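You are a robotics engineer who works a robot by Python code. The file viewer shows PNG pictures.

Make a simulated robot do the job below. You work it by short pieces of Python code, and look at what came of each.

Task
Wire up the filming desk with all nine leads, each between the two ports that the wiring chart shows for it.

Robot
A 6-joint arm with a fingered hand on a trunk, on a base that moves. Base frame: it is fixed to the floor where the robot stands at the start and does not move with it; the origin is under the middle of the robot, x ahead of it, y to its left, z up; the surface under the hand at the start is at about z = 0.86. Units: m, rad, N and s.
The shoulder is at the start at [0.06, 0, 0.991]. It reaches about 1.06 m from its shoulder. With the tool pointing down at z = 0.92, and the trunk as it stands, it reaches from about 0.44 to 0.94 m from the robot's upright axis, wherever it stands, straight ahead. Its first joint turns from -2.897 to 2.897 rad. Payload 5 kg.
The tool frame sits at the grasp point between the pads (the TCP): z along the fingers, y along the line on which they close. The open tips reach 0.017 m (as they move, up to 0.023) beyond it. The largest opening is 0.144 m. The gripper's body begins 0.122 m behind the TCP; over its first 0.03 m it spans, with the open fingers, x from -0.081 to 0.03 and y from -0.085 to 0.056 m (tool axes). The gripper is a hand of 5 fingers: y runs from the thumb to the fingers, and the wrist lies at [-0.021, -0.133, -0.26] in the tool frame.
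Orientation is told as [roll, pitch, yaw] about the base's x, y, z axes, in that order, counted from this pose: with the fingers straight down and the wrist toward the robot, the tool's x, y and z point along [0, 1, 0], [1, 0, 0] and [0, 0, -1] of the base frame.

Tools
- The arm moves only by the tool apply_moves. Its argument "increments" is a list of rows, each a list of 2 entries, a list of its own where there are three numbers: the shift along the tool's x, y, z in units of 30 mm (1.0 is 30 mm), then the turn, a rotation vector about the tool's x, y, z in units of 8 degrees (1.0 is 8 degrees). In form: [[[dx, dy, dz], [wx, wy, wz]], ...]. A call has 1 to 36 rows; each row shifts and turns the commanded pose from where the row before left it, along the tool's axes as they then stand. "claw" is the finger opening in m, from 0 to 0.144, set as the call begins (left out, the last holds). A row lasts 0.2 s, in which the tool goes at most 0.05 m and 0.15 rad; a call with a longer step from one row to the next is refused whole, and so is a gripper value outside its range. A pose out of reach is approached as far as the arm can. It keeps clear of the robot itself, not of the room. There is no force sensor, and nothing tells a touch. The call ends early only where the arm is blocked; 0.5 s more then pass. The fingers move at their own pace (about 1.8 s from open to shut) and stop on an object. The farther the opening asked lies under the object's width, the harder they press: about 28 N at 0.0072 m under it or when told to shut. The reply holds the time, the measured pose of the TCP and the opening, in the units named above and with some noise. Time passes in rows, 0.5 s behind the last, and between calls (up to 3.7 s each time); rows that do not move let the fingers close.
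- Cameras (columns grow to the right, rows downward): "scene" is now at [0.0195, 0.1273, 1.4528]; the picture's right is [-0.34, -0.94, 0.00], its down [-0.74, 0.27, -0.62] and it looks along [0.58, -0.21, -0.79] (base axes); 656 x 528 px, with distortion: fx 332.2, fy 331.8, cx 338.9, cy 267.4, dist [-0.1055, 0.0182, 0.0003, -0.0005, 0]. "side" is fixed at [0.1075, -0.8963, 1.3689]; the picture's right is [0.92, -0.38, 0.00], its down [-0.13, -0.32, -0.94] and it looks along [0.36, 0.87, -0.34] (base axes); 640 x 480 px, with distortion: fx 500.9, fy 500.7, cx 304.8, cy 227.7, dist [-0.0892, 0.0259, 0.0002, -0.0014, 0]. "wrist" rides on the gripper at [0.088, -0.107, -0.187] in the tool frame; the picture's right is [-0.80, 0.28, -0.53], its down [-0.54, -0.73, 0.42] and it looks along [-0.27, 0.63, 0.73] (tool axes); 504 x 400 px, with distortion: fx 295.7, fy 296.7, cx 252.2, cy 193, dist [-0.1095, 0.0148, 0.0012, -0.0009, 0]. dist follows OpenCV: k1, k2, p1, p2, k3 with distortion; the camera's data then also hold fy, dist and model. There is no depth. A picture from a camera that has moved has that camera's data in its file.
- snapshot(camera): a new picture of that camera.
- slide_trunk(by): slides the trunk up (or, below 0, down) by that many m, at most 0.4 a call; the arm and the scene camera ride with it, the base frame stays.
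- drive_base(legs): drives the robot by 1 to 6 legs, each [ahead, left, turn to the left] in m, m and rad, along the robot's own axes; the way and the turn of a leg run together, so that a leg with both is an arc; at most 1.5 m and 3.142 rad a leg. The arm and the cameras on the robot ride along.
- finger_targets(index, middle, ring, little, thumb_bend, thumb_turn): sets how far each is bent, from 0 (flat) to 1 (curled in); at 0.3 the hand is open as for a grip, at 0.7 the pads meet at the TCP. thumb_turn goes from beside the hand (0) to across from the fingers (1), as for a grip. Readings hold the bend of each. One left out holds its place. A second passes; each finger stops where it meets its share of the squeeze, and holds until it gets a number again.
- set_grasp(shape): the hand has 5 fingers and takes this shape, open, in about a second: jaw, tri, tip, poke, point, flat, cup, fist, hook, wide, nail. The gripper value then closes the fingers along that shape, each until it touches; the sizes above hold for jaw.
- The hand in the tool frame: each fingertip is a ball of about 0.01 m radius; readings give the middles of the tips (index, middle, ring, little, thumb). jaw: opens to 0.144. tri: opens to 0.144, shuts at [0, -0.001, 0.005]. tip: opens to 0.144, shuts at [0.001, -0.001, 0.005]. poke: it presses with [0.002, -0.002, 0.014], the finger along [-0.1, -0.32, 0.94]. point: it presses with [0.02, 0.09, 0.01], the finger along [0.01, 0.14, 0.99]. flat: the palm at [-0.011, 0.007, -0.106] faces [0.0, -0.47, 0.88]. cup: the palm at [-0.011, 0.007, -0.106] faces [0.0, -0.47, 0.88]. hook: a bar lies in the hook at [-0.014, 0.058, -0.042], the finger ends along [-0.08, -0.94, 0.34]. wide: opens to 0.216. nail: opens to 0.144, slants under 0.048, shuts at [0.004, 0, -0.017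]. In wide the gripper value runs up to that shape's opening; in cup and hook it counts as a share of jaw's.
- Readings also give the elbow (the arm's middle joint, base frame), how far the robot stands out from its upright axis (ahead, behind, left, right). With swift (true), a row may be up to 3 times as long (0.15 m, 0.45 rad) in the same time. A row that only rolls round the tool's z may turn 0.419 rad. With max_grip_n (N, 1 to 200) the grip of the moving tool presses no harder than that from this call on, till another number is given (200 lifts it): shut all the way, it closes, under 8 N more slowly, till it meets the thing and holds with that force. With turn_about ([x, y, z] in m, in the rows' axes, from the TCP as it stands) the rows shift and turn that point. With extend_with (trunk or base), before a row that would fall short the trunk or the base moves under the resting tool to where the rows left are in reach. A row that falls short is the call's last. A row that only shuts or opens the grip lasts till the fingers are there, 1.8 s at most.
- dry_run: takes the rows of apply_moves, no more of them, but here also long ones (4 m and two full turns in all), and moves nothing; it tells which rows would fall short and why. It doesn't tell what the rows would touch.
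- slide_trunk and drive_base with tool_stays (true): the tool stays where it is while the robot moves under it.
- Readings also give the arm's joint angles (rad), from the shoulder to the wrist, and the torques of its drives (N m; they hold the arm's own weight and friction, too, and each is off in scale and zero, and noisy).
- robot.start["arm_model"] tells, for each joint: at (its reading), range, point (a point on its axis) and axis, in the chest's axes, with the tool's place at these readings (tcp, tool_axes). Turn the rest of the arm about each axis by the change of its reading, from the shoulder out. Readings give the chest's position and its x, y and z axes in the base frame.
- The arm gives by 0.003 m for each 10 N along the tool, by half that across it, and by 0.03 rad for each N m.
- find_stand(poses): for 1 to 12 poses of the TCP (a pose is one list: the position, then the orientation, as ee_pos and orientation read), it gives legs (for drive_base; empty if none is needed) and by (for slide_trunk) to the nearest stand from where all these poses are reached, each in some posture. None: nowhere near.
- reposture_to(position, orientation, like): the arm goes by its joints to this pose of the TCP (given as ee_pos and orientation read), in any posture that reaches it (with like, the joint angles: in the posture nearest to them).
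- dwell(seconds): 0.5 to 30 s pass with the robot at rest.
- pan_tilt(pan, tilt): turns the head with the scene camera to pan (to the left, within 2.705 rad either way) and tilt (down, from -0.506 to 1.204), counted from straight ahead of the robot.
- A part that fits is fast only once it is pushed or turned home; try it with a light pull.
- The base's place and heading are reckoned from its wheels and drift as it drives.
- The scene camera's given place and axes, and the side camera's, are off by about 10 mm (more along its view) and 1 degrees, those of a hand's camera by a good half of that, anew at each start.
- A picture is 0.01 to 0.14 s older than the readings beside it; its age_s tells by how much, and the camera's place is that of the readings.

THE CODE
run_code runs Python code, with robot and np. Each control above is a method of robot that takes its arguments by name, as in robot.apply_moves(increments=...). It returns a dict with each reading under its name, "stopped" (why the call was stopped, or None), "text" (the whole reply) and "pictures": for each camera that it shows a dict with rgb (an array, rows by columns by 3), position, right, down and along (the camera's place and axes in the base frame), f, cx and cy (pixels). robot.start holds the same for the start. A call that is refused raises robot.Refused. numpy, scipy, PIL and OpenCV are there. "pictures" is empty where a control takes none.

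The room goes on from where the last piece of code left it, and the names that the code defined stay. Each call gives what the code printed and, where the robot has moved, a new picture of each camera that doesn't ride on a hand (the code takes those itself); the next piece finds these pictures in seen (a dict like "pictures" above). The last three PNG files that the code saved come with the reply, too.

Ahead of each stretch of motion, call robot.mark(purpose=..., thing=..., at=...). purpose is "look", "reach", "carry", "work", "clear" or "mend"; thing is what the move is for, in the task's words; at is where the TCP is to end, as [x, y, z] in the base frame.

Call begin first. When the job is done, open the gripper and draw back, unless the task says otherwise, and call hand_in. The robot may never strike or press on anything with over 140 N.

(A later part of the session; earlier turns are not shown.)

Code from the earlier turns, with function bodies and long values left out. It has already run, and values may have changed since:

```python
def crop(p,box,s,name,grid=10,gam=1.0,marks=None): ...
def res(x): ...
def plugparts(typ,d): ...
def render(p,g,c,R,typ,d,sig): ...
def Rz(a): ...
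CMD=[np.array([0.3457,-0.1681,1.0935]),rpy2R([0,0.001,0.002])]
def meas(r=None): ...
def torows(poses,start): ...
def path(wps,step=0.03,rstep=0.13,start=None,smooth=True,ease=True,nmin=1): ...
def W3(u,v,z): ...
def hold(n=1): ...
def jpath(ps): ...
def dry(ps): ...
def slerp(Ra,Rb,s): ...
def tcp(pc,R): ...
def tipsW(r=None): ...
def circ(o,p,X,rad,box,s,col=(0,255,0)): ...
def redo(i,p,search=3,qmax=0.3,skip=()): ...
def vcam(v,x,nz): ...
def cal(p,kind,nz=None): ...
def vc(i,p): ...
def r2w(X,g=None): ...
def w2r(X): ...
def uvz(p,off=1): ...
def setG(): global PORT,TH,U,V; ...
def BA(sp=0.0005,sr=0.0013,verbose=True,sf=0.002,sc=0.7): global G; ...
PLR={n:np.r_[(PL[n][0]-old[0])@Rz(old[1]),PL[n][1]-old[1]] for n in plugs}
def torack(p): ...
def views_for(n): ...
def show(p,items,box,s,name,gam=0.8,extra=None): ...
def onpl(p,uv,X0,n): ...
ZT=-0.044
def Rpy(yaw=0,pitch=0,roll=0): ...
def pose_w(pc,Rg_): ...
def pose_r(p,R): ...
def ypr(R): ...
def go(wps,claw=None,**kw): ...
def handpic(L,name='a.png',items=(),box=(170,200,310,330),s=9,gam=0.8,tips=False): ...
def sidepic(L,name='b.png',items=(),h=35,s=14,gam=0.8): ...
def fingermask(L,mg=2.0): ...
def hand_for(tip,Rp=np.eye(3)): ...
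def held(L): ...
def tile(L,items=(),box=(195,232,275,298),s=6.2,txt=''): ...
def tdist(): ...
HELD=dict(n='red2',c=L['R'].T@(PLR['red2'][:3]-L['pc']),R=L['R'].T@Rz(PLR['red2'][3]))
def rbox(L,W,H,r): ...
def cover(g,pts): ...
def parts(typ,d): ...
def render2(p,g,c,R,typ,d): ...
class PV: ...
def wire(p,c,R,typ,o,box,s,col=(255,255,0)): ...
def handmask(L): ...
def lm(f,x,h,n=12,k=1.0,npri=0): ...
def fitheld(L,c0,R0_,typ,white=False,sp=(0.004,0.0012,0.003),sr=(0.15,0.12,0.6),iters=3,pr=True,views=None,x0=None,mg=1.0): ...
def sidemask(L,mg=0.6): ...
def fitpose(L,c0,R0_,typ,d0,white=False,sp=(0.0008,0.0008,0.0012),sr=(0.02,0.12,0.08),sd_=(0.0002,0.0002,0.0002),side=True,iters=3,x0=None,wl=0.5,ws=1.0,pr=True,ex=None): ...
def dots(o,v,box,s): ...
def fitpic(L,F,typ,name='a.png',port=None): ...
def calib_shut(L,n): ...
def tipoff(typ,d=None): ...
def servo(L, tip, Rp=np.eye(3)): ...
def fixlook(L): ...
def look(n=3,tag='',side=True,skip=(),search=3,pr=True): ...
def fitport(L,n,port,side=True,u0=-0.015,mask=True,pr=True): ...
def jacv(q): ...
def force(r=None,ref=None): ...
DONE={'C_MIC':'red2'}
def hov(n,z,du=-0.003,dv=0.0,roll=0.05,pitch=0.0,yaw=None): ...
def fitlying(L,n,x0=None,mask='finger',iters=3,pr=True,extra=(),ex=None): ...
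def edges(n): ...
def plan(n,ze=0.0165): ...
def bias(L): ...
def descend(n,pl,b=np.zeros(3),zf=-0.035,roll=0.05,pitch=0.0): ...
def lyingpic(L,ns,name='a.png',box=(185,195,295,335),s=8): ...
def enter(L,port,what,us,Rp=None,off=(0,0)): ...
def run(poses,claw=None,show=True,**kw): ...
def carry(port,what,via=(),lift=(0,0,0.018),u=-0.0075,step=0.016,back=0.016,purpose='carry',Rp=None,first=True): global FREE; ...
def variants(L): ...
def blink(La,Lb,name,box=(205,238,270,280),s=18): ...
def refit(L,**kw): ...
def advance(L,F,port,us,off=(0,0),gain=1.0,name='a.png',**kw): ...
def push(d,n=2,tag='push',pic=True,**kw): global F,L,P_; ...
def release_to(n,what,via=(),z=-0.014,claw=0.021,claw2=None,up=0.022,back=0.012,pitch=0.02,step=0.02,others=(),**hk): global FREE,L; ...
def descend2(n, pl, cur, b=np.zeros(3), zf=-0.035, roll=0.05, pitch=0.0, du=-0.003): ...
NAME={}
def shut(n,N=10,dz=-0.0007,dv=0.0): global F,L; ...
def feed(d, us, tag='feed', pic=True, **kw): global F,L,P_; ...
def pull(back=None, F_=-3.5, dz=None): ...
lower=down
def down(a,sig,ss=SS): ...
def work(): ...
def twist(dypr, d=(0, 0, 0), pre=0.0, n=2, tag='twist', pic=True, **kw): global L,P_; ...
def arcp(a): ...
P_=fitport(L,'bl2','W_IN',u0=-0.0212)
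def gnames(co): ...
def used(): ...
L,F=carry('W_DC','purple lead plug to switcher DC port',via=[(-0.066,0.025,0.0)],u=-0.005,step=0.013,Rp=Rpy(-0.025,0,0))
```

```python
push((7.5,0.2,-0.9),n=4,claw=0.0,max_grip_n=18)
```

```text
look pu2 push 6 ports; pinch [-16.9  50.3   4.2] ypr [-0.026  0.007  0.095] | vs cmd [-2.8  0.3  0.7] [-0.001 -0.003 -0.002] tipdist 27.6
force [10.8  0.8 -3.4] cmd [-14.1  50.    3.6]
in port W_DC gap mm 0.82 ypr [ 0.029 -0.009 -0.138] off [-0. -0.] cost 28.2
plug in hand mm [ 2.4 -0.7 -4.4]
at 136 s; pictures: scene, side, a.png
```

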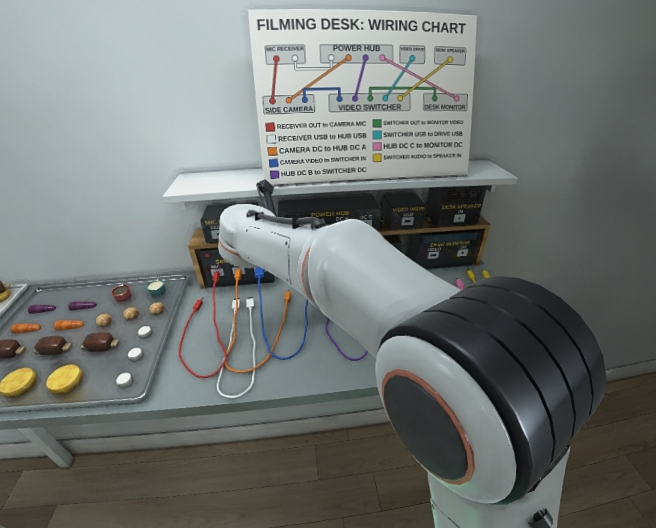

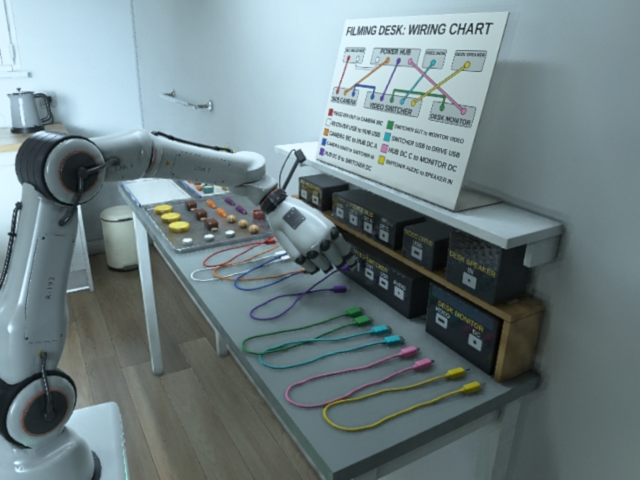

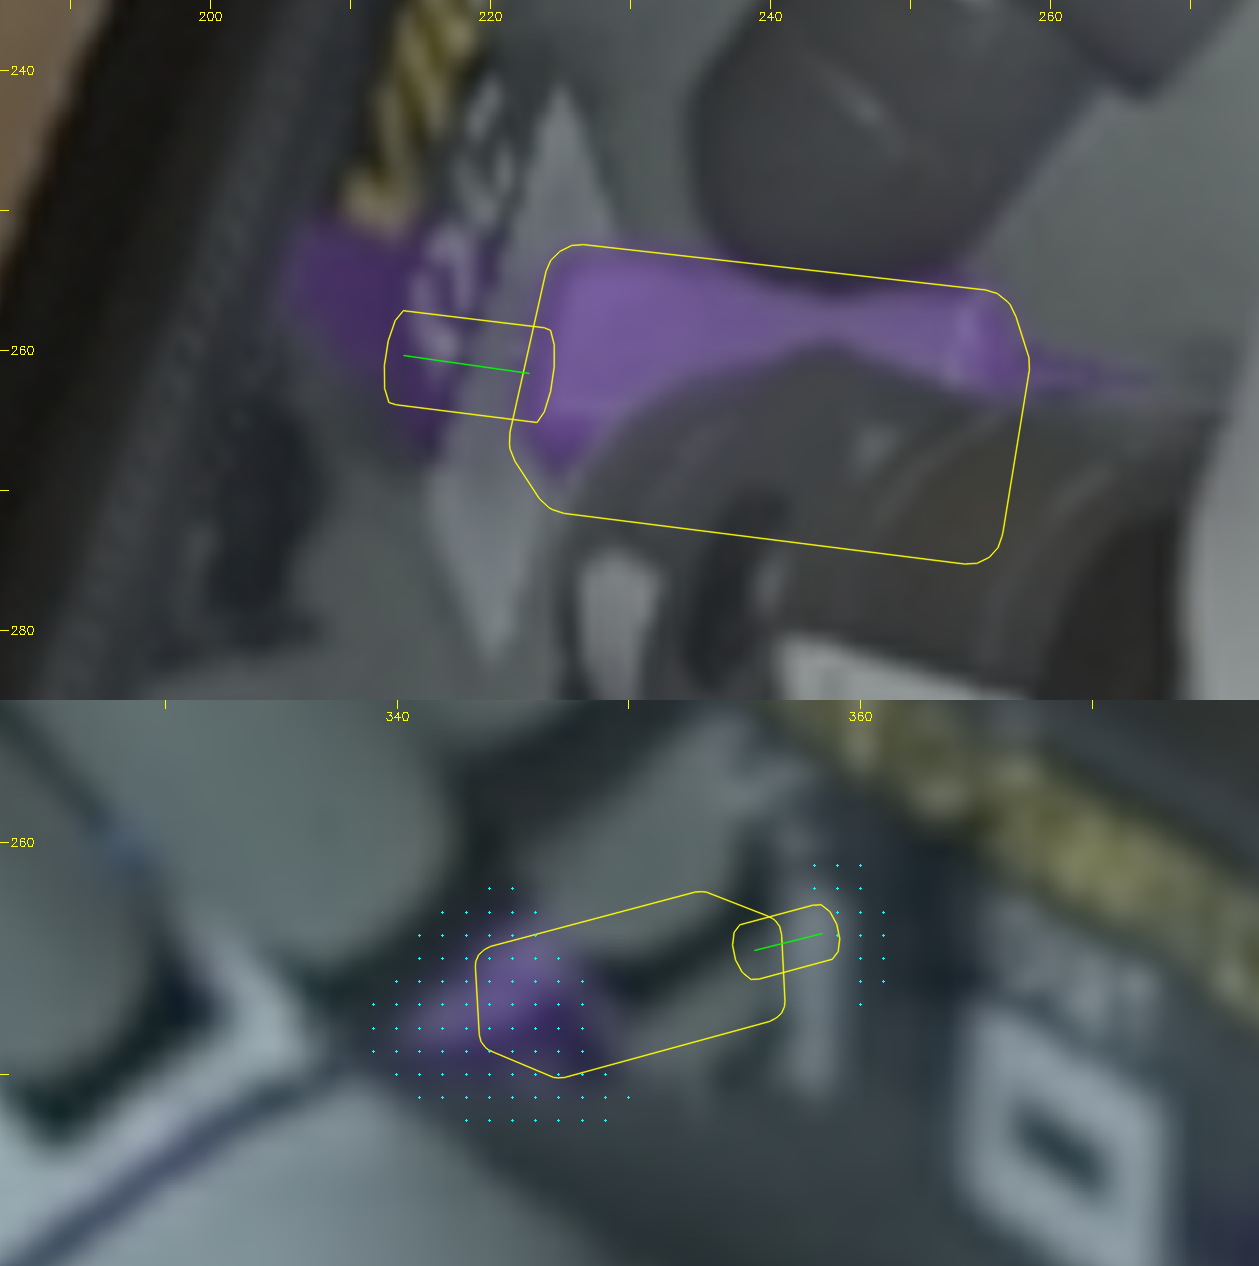

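```python
push((3.0,0.4,-0.3),n=2,pic=True)
if P_['gap']<0.00055: pull(back=10.0)
```

```text
look pu2 push 7 ports; pinch [-16.4  50.6   4.5] ypr [-0.026  0.008  0.096] | vs cmd [-5.3  0.2  1.2] [-0.001 -0.002 -0.001] tipdist 27.6
force [14.6  0.5 -4.1] cmd [-11.1  50.4   3.3]
in port W_DC gap mm 0.43 ypr [ 0.013  0.01  -0.151] off [ 0. -0.] cost 26.6
plug in hand mm [ 2.3 -0.7 -4.3]
look pu2 pull 6 ports; pinch [-18.7  51.3   4.2] ypr [-0.02   0.004  0.096] | vs cmd [ 2.4  0.7 -0.8] [ 0.005 -0.005 -0.001] tipdist 27.1
force [-3.6  0.4 -0.5] cmd [-21.1  50.6   5.1]
in port W_DC gap mm 0.75 ypr [-0.028 -0.003 -0.189] off [ 0.3 -0.1] cost 29.2
plug in hand mm [ 4.3 -0.6 -4.4]
at 138 s; pictures: scene, side, a.png
```

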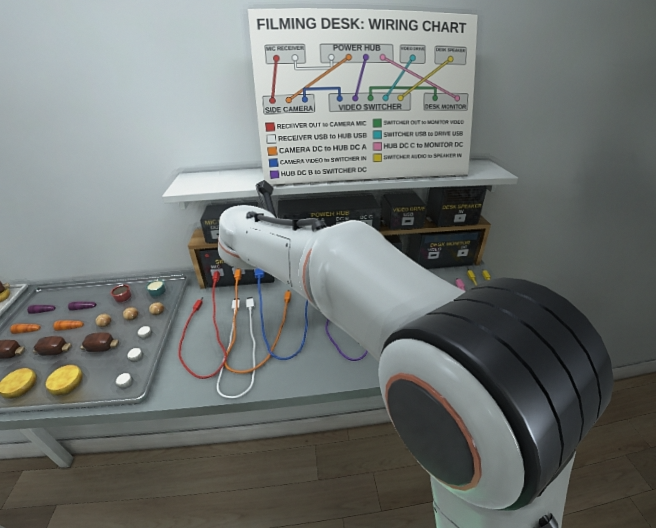

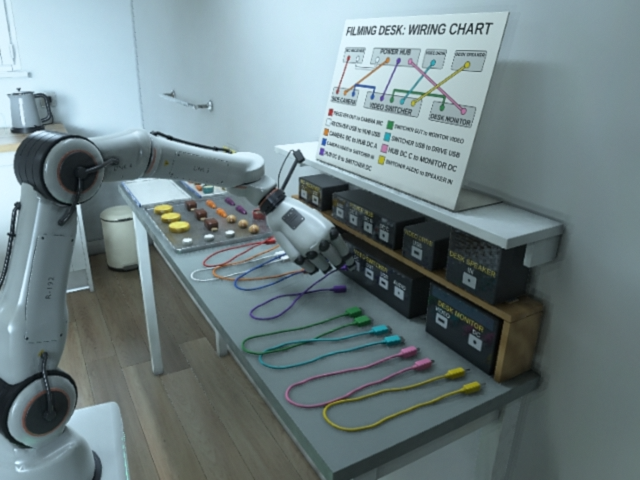

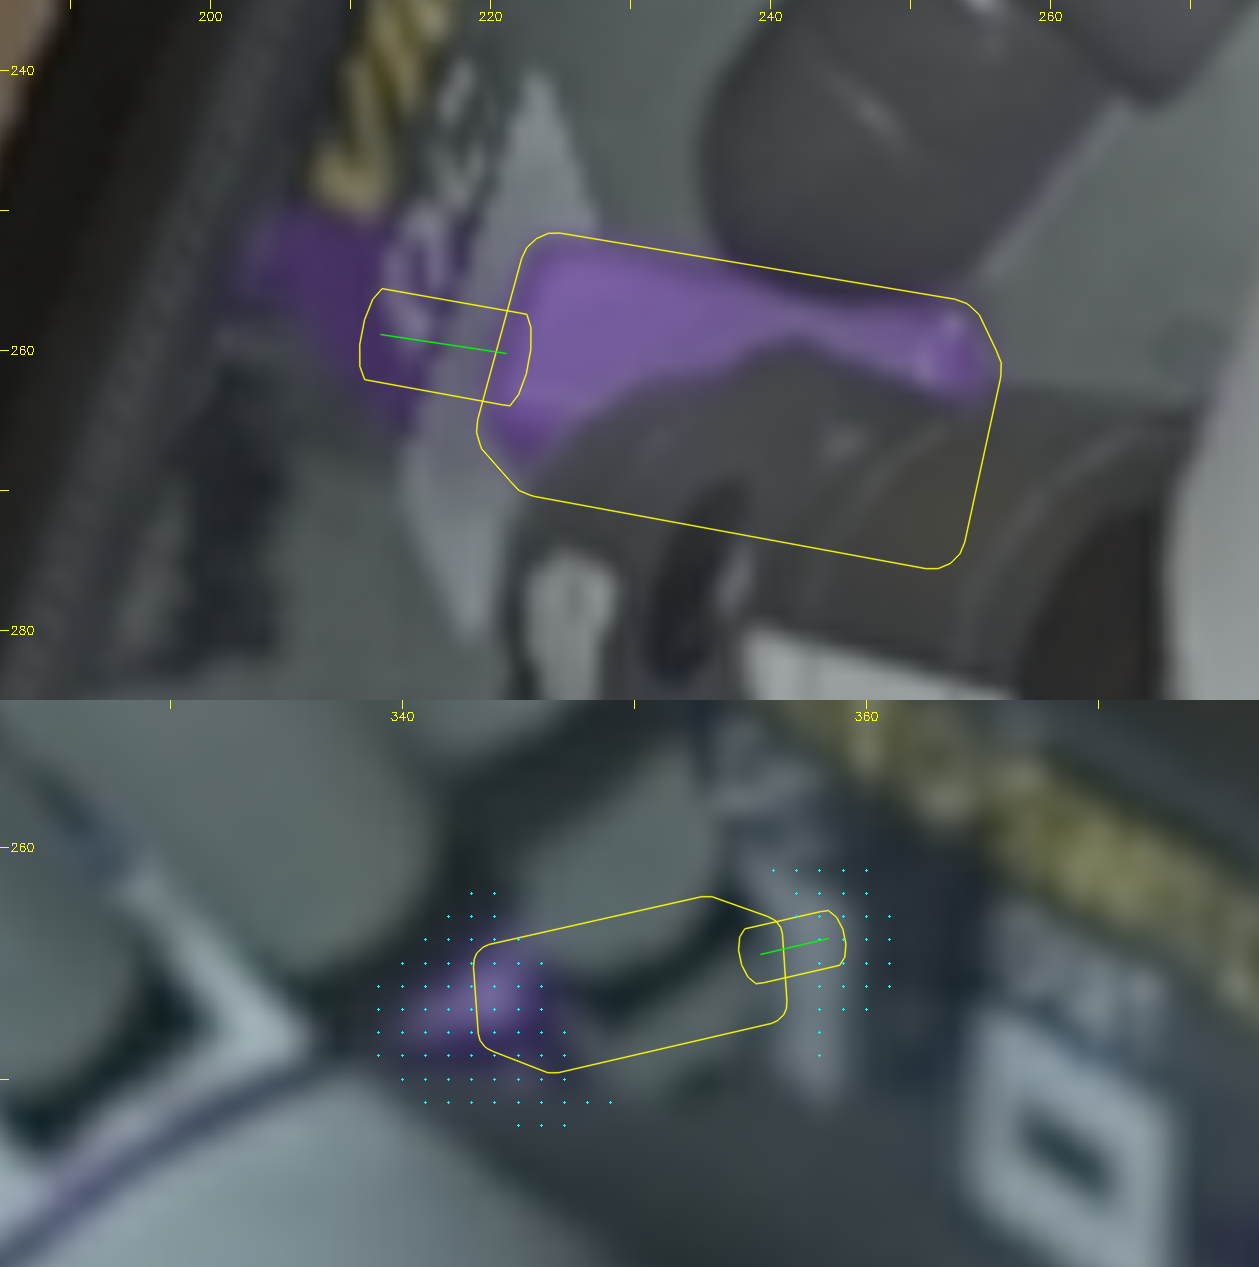

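```python
L=release_to('gr1','green lead, left plug',via=[(-0.052,0.015,0.024),(-0.076,-0.04,0.002)],claw=0.0185,claw2=0.0225,others=('gr2',),dv=0.0035,roll=0.07,z=-0.016,pitch=0.02)
print(edges('gr1'),(L['tips']*1000).round(1))
handpic(L,'b.png',box=(150,120,350,400),s=4,gam=0.8)
```

```text
t 140.8 stop None uvz [-0.0869 -0.0582 -0.0135] err mm [ 0.2  2.5 -1.3] rot [ 0.001 -0.004 -0.001] w 0.0227 
   tips [0.0008, 0.0221, 0.0066] [0.0, -0.0222, 0.0045] tau [0.68, -16.4, -0.08, -13.54, -2.38, -0.36, -0.07] chestz 0.8612
look gr1 hover 7 ports; pinch [-83.3 -58.5 -17.6] ypr [0.008 0.015 0.072] | vs cmd [ 0.7  1.3 -1.6] [ 0.002 -0.005  0.002] tipdist 44.4
lying gr1 [-81.1 -63.2 -38.7] 0.013 moved [-0.17  0.16  0.01] cost/n 0.9
lying gr2 [ -86.  -100.6  -38.7] -0.025 moved [ 0.61 -0.47  0.02] cost/n 0.5
{1: (np.float64(0.08214362970961532), 0.012, 'pu1'), -1: (np.float64(0.026136375158777928), 0.0104, 'gr2')} [[-82.6 -81.7 -18.6]
 [-82.7 -37.4 -17. ]]
at 141 s; pictures: scene, side, a.png, b.png
```

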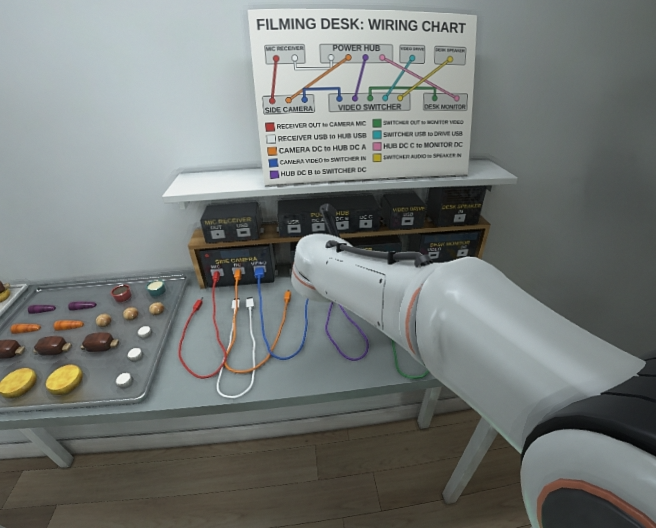

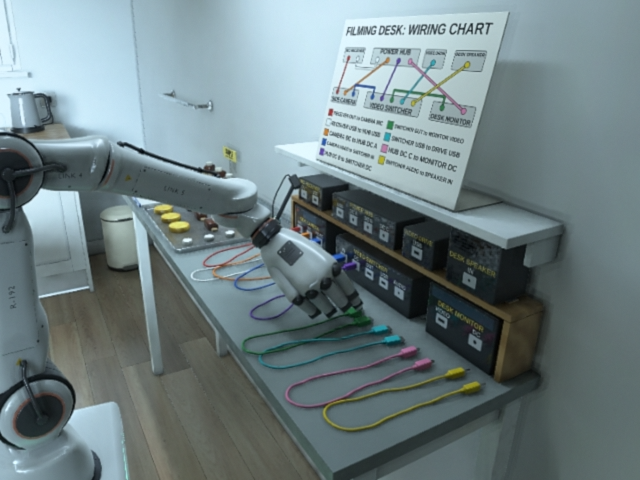

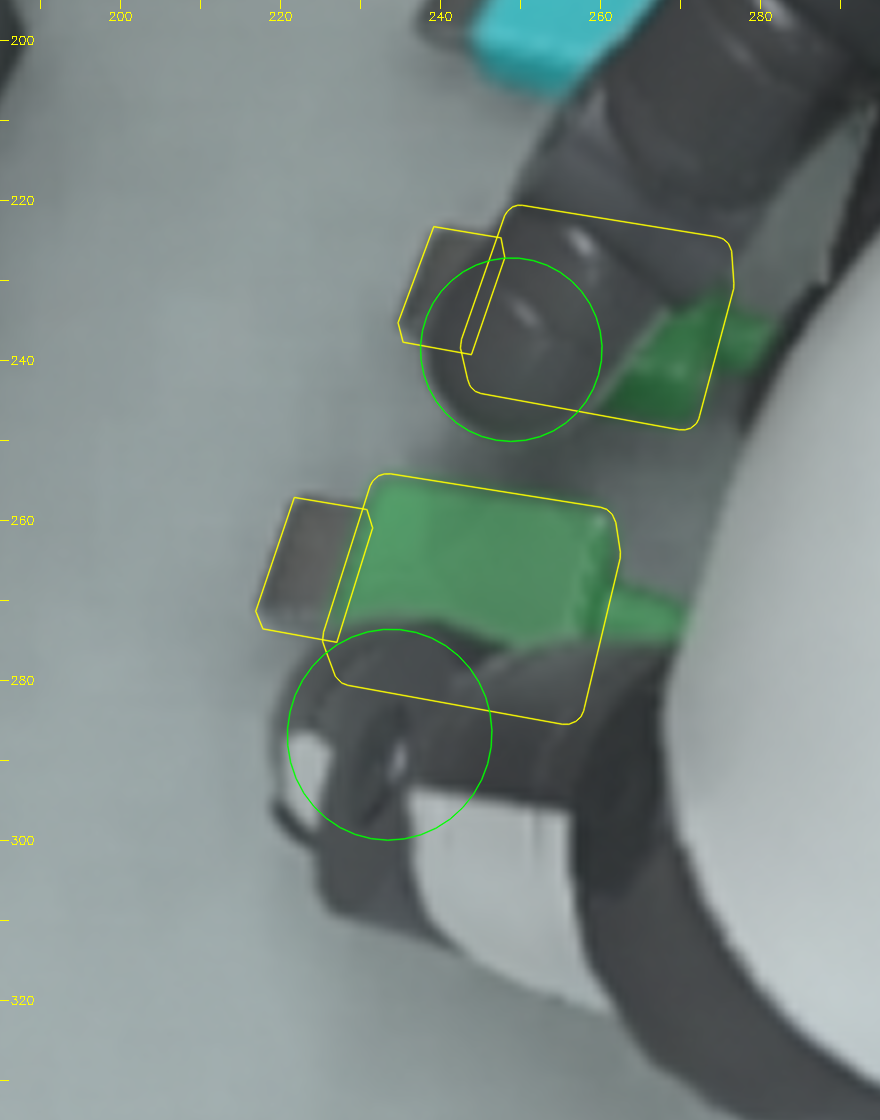

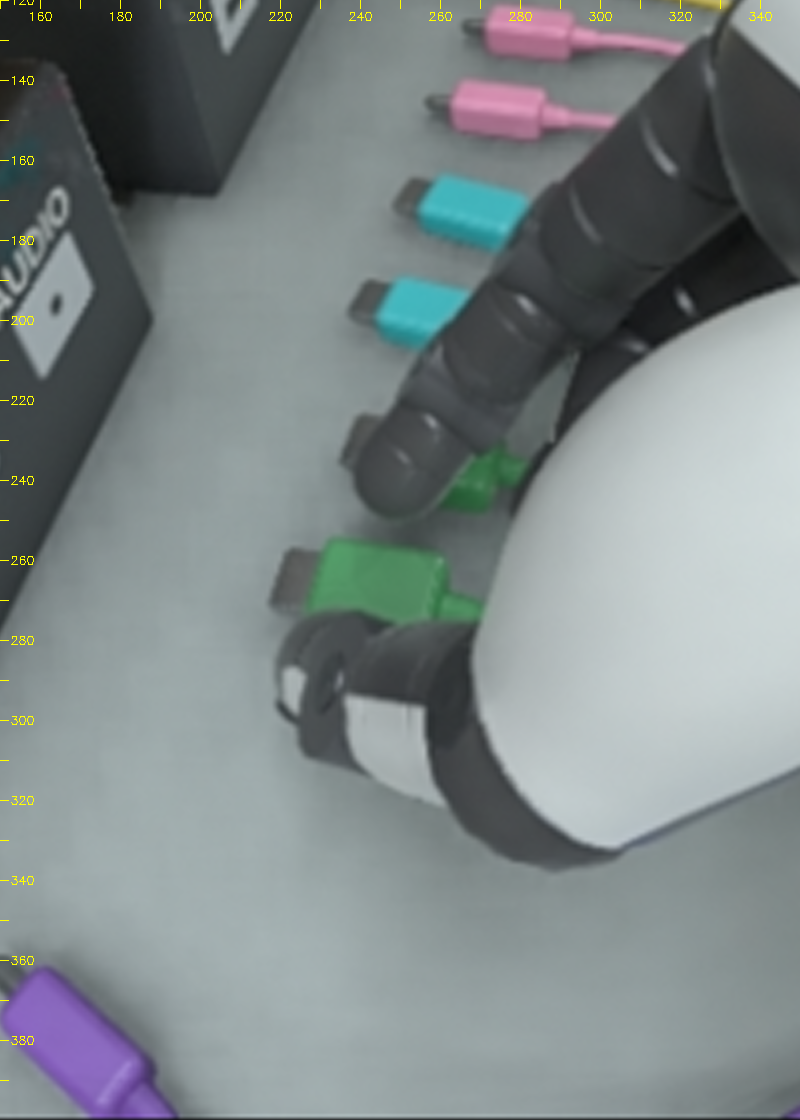

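```python
def slide(n,dist,h0=0.0173,h1=0.016,du=0.0,dv=0.0,others=()):
    # lower the index beside the plug's top edge and draw the plug to the hand's left
    global L
    cp,cR=pose_r(*CMD);y=ypr(cR)[0];dz=(ZT+h0)-np.mean([L['tips'][0][2],L['pc'][2]-0.0004])
    p0=cp+Rz(y)@[du,dv,0]+[0,0,dz];ex=Rz(y)@[0,1,0]
    robot.mark(purpose='reach',thing=NAME[n]+' (ease it off its neighbour)',at=pose_w(p0+ex*dist,cR)[0].tolist())
    ps=path([pose_w(p0,cR)],step=0.005)+[pose_w(p0+ex*dist*f+[0,0,(h1-h0)*g],cR) for f,g in((0.1,0.4),(0.33,0.8),(0.6,1),(0.85,1),(1,1))]
    run(ps,show=False)
    L=look(tag=n+' slid',n=4,skip=tuple(DONE));print(force(),(L['tips']*1000).round(1).tolist())
    PLR[n]=fitlying(L,n,x0=PLR[n]+np.r_[ex*(dist-0.0015),-0.05],iters=5)
    for m in others: PLR[m]=fitlying(L,m)
    lyingpic(L,(n,)+tuple(others));print(edges(n))
slide('gr1',0.0155,du=0.001,others=('gr2',))
```

```text
look gr1 slid 7 ports; pinch [-82.3 -43.9 -26.3] ypr [0.004 0.017 0.069] | vs cmd [ 0.7  0.4 -0.6] [-0.002 -0.003 -0.001] tipdist 43.7
[ 0.9  0.5 -2.4] [[-83.0, -66.4, -27.2], [-81.7, -22.8, -25.7]]
lying gr1 [-81.6 -51.8 -38.7] 0.018 moved [-0.41 -2.61  0.05] cost/n 1.3
lying gr2 [ -85.8 -100.   -38.7] -0.054 moved [ 0.2   0.55 -0.03] cost/n 0.3
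{1: (np.float64(0.07081320498725482), 0.012, 'pu1'), -1: (np.float64(0.03662953439122835), 0.0104, 'gr2')}
at 143 s; pictures: scene, side, a.png
```

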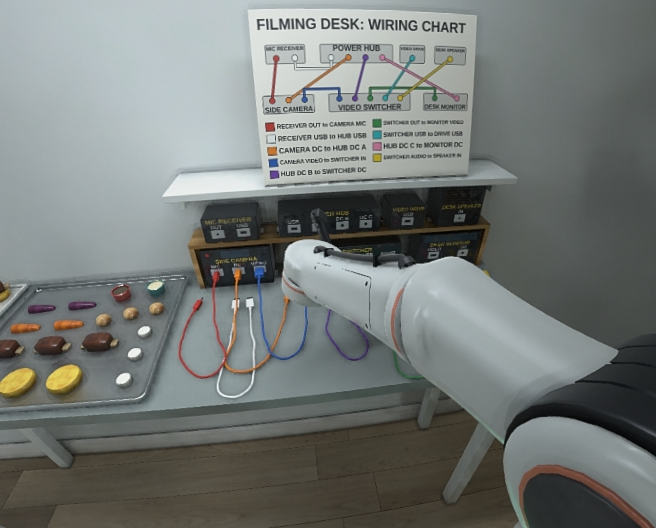

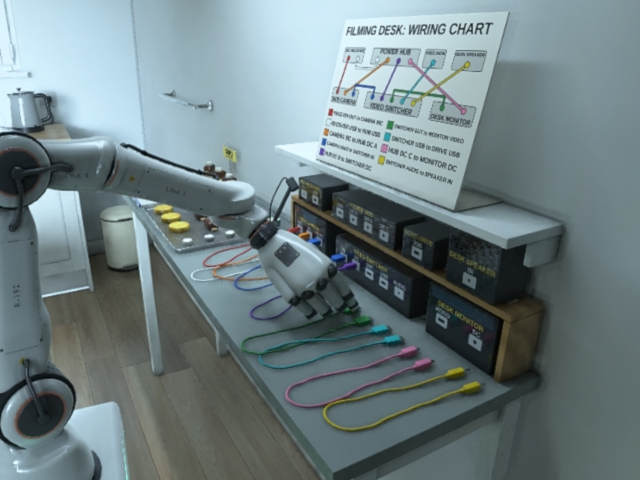

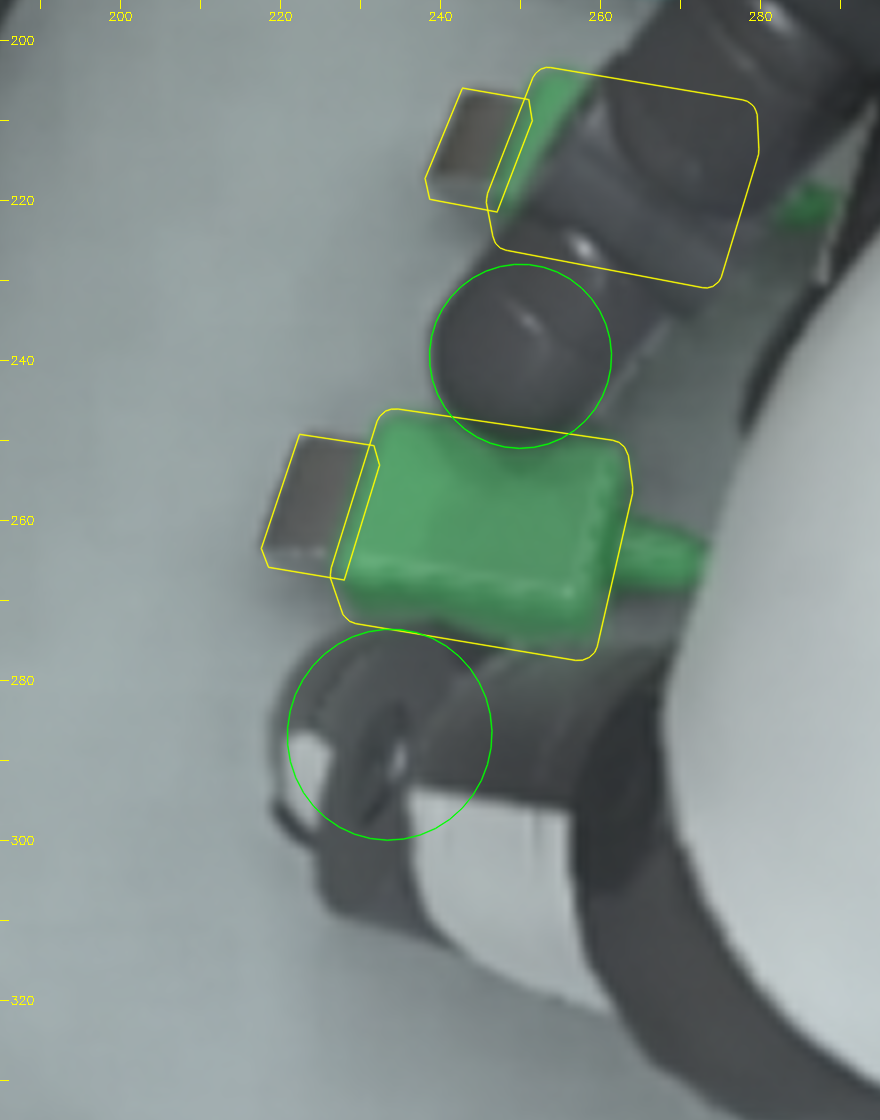

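```python
def take(n,N=10,zmax=-0.0333,**kw):
    lower(n,**kw)
    tp=(L['tips']-PLR[n][:3])@Rz(PLR[n][3])
    if L['pc'][2]<zmax and abs(tp[:,1].mean()-0.0008)<0.0025: shut(n,N=N,dz=0.0);return True
    print('not shut')
take('gr1',dv=0.0012,roll=0.10,pitch=0.015,yaw=PLR['gr1'][3]-0.02,du=-0.004,z1=-0.025,others=('gr2',),step=0.005)
```

```text
look gr1 open 6 ports; pinch [-85.9 -51.5 -33.2] ypr [-0.004  0.008  0.097] | vs cmd [-0.3 -0.9  2.8] [-0.002 -0.007 -0.003] tipdist 43.1
[-0.2  1.5 -5.8] [[-86.0, -73.3, -34.6], [-85.1, -30.3, -32.0]]
lying gr1 [-83.6 -49.6 -38.7] 0.036 moved [-2.01  2.12  0.02] cost/n 1.1
lying gr2 [ -86.1 -100.3  -38.7] -0.045 moved [-0.26 -0.23  0.01] cost/n 0.4
tips in plug frame [[-3.3, -23.6, 4.1], [-0.8, 19.4, 6.7]]
not shut
at 144 s; pictures: scene, side, b.png
```

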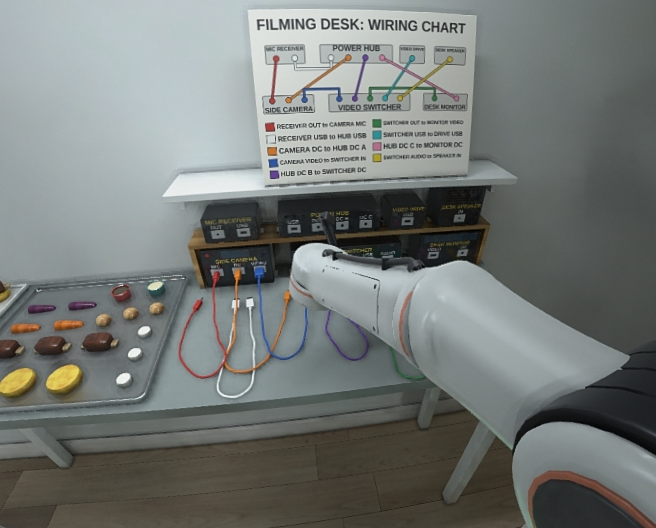

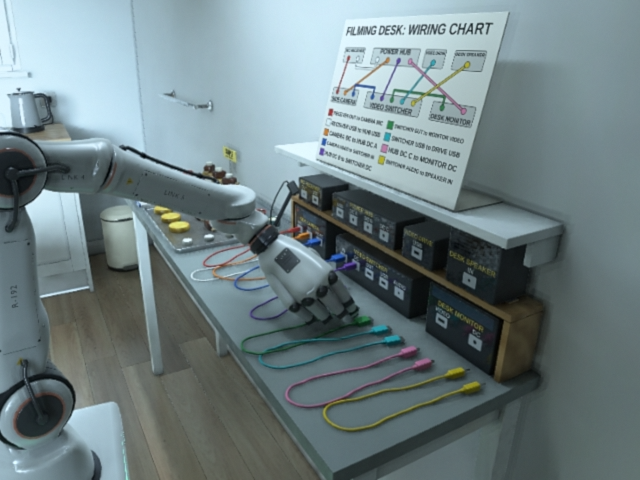

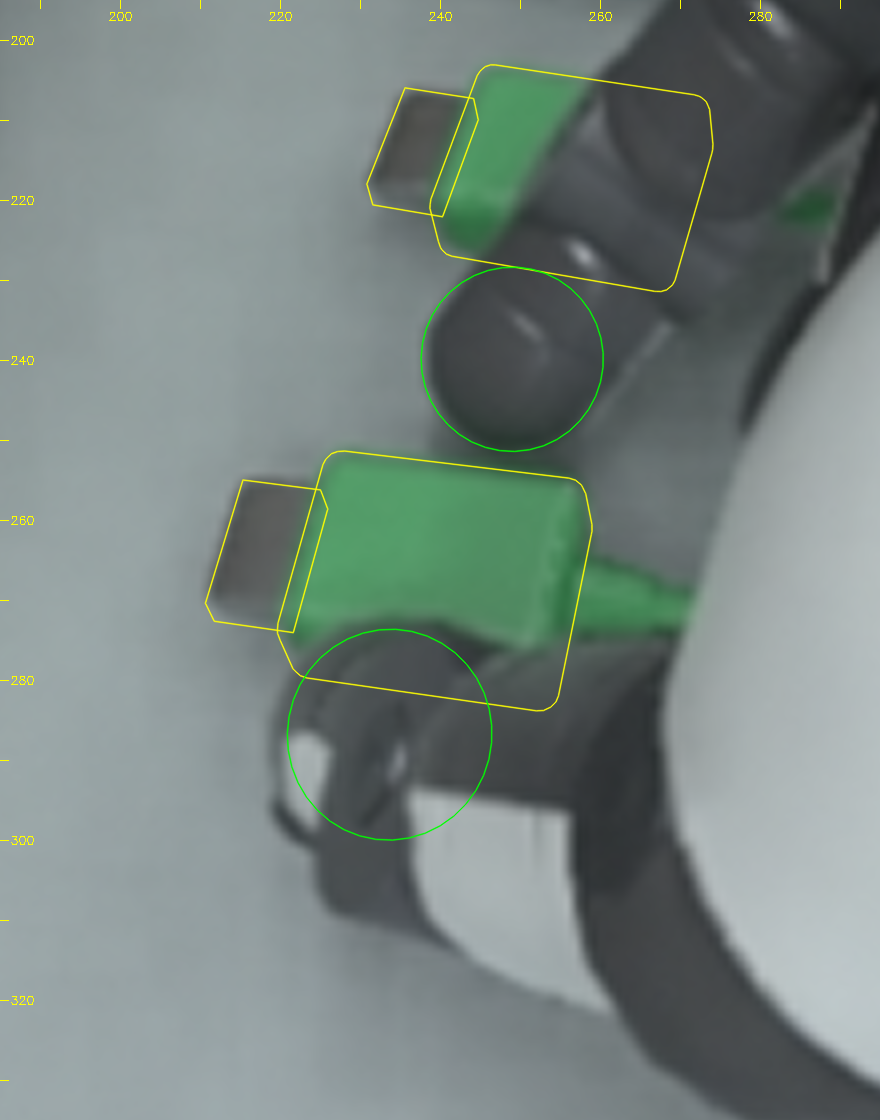

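```python
cp,cR=pose_r(*CMD)
run([pose_w(cp+[-0.0012,0.002,0.0005],cR)],show=False)
shut('gr1',dz=-0.0005)
```

```text
look gr1 shut 7 ports; pinch [-87.2 -48.7 -33.8] ypr [-0.005  0.009  0.095] | vs cmd [-0.4 -0.2  2.2] [-0.003 -0.006 -0.005] tipdist 37.5
[ 0.4  2.3 -6.2] [[-86.7, -69.0, -34.0], [-86.0, -31.5, -32.5]]
fit c [-83.7 -49.3 -38.7] ypr [ 0.034 -0.     0.006] TIP [-61.5 -48.6 -38.7] d [-0.1  0.3  0. ] [-0.002 -0.     0.006] [ 0.1 -0.7 -0. ] cost 27.8 sd [0.19 0.21 0.05 0.01 0.   0.03]
in hand [ 3.5 -1.  -4.8] [ 0.04  -0.005 -0.089]
at 146 s; pictures: scene, side, a.png
```

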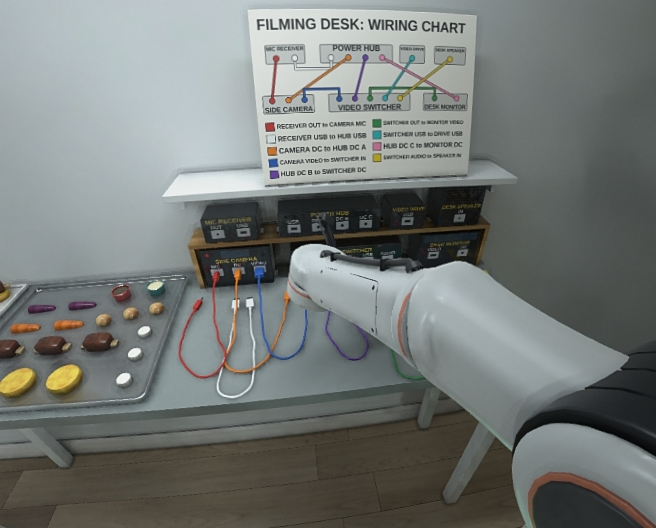

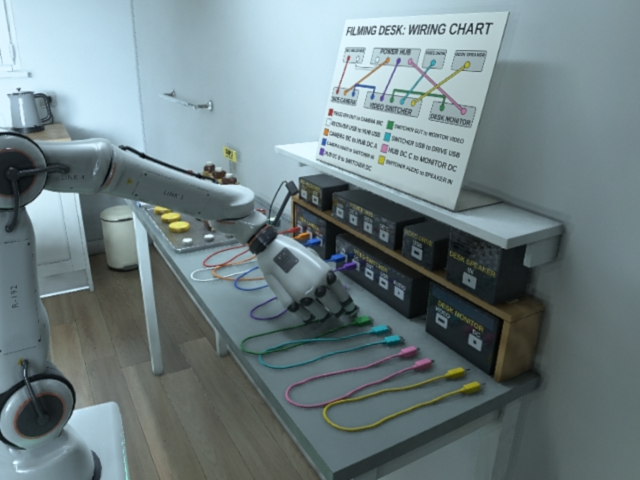

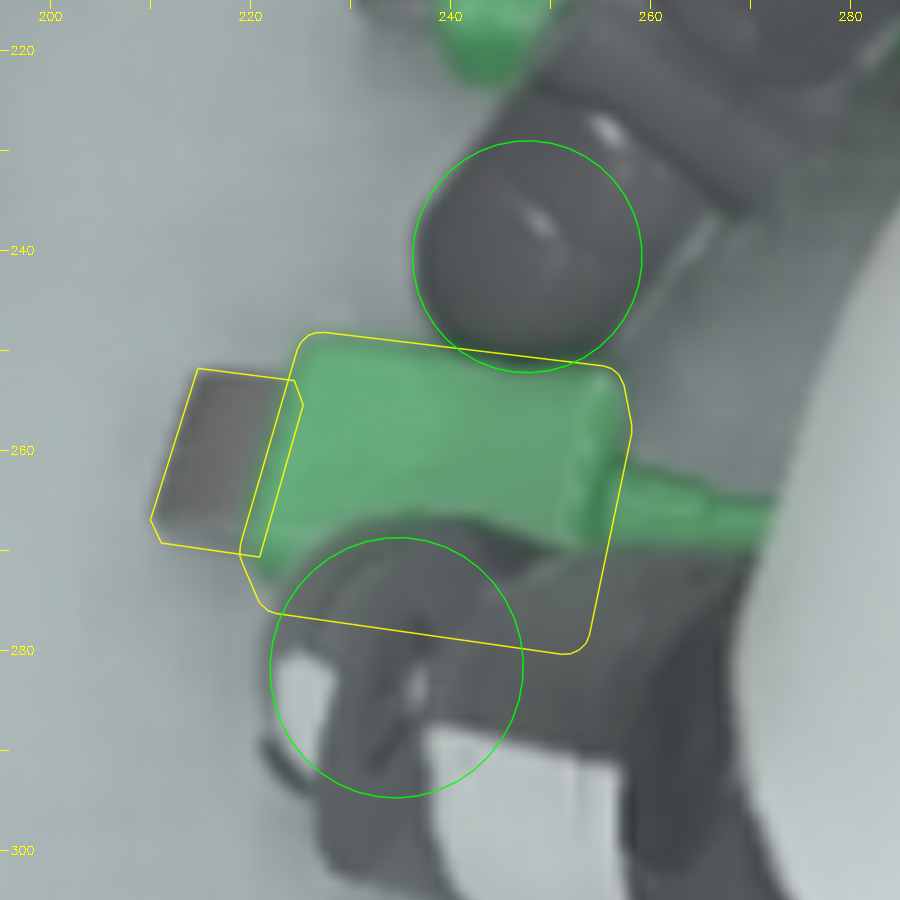

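```python
CUR=('gr1','W_OUT')
L,F=carry('W_OUT','green lead plug to switcher OUT port',via=[(-0.066,-0.015,0.0)],u=-0.005,step=0.013,Rp=Rpy(-0.025,0,0.005))
print(HELD['c']*1000,ypr(HELD['R']))
```

```text
t 148.8 stop None uvz [-0.036   0.0022  0.0097] err mm [-2.   1.   0.2] rot [ 0.004 -0.002  0.002] w 0.0169 
   tips [0.0006, 0.0196, 0.0054] [-0.0002, -0.0178, 0.0038] tau [1.04, -22.14, -0.21, -13.1, -2.49, -0.71, 0.03] chestz 0.8612
look gr1 pre 6 ports; pinch [-30.7   3.3   5. ] ypr [-0.061  0.007  0.097] | vs cmd [-0.1  1.3 -0.7] [ 0.003 -0.002  0.003] tipdist 37.4
fit c [-27.4   2.5   0.3] ypr [-0.022 -0.006  0.004] TIP [-5.3  2.   0.4] d [-0.2  0.   0.1] [ 0.001 -0.004 -0.004] [-0.2 -0.  -0. ] cost 14.7 sd [0.3  0.26 0.6  0.01 0.03 0.05]
[ 3.379  -1.0379 -4.6727] [ 0.0406 -0.0094 -0.0935]
at 149 s; pictures: scene, side, a.png
```

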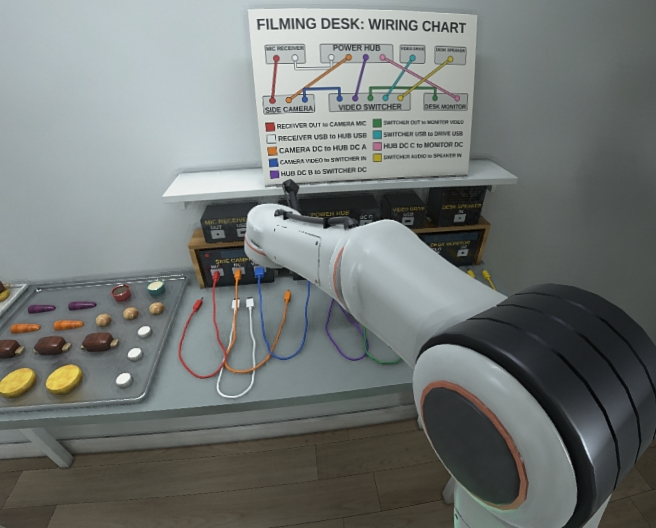

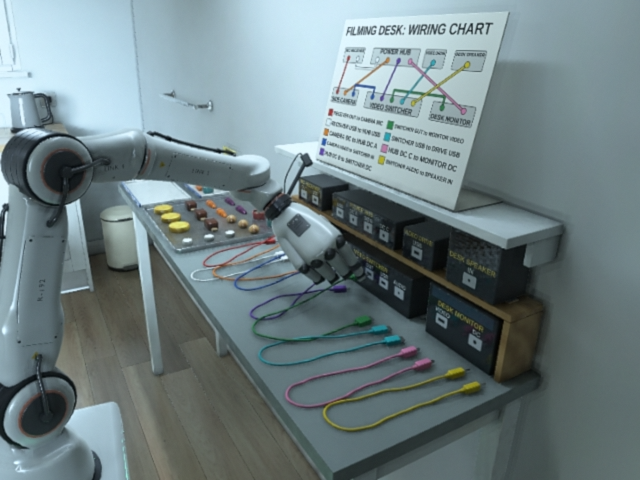

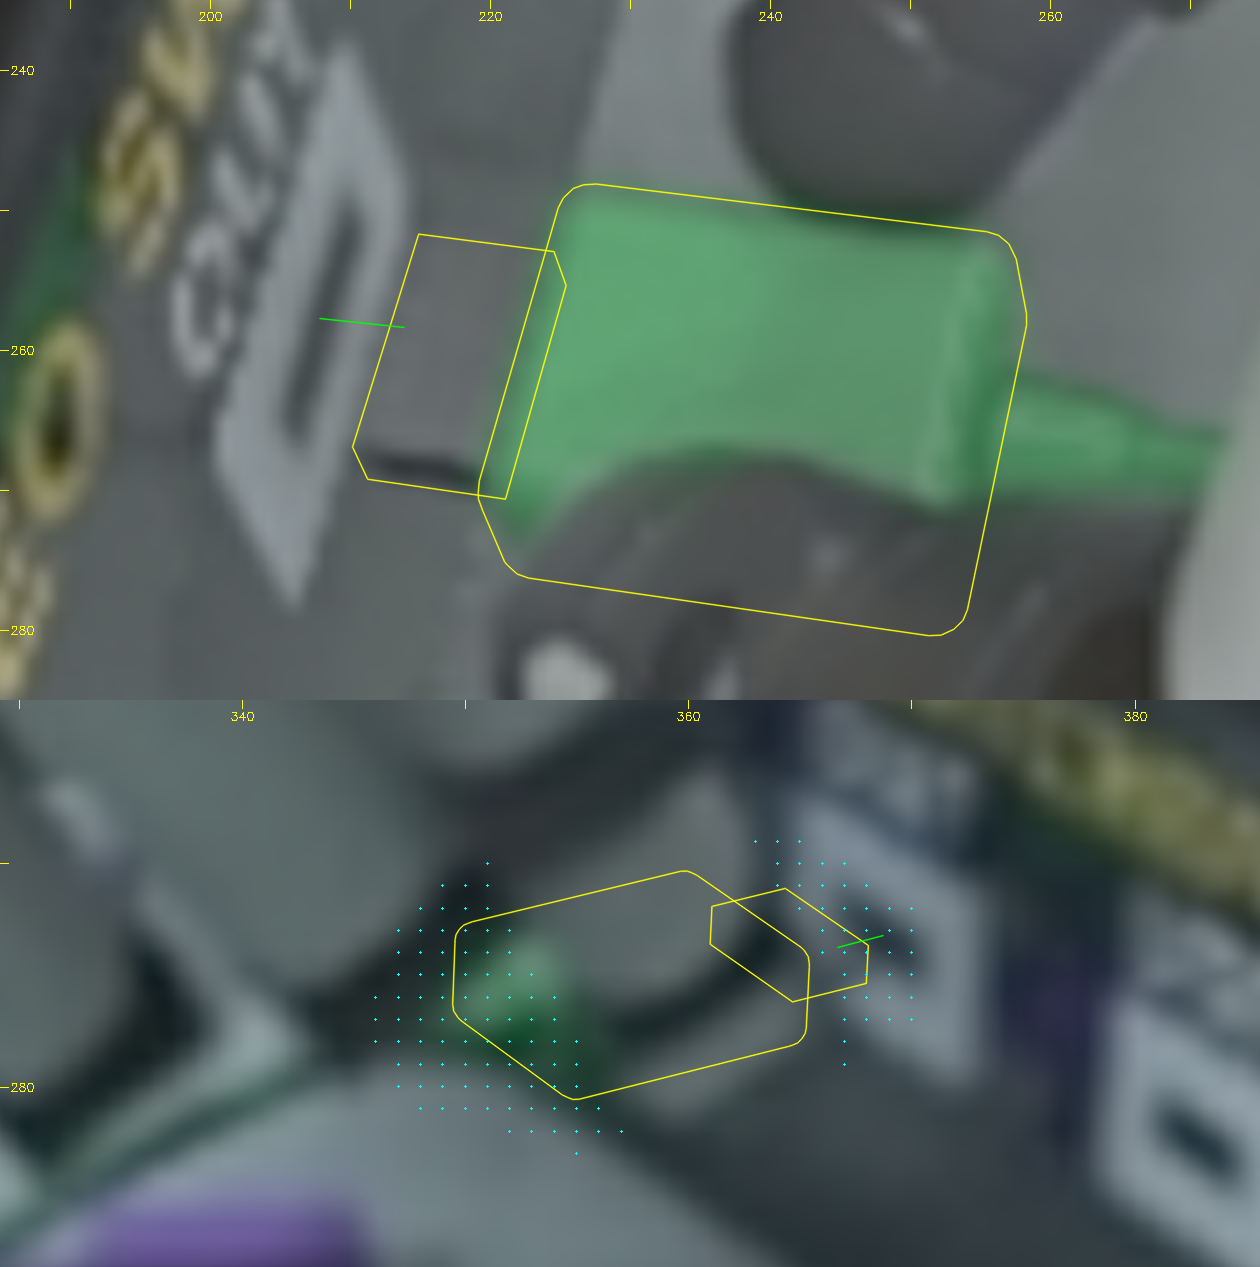

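```python
feed((-1.3,-0.6),(2.0,4.0,5.0))
crop(L['cam'],(195,232,245,282),20,'b.png',gam=0.7)
```

```text
look gr1 feed 4 ports; pinch [-25.4   1.5   4.7] ypr [-0.061  0.007  0.098] | vs cmd [ 0.3  0.8 -0.5] [ 0.003 -0.003  0.004] tipdist 37.4
force [ 0.9 -0.1 -0.1] cmd [-25.7   0.7   5.2]
fit c [-22.4   0.6  -0.1] ypr [-0.021 -0.018 -0.004] TIP [-0.2  0.1  0.3] d [-0.5 -0.   0.1] [ 0.001 -0.015 -0.013] [-0.1 -0.  -0. ] cost 13.0 sd [0.3  0.23 0.35 0.01 0.03 0.05]
at 150 s; pictures: scene, side, a.png, b.png
```

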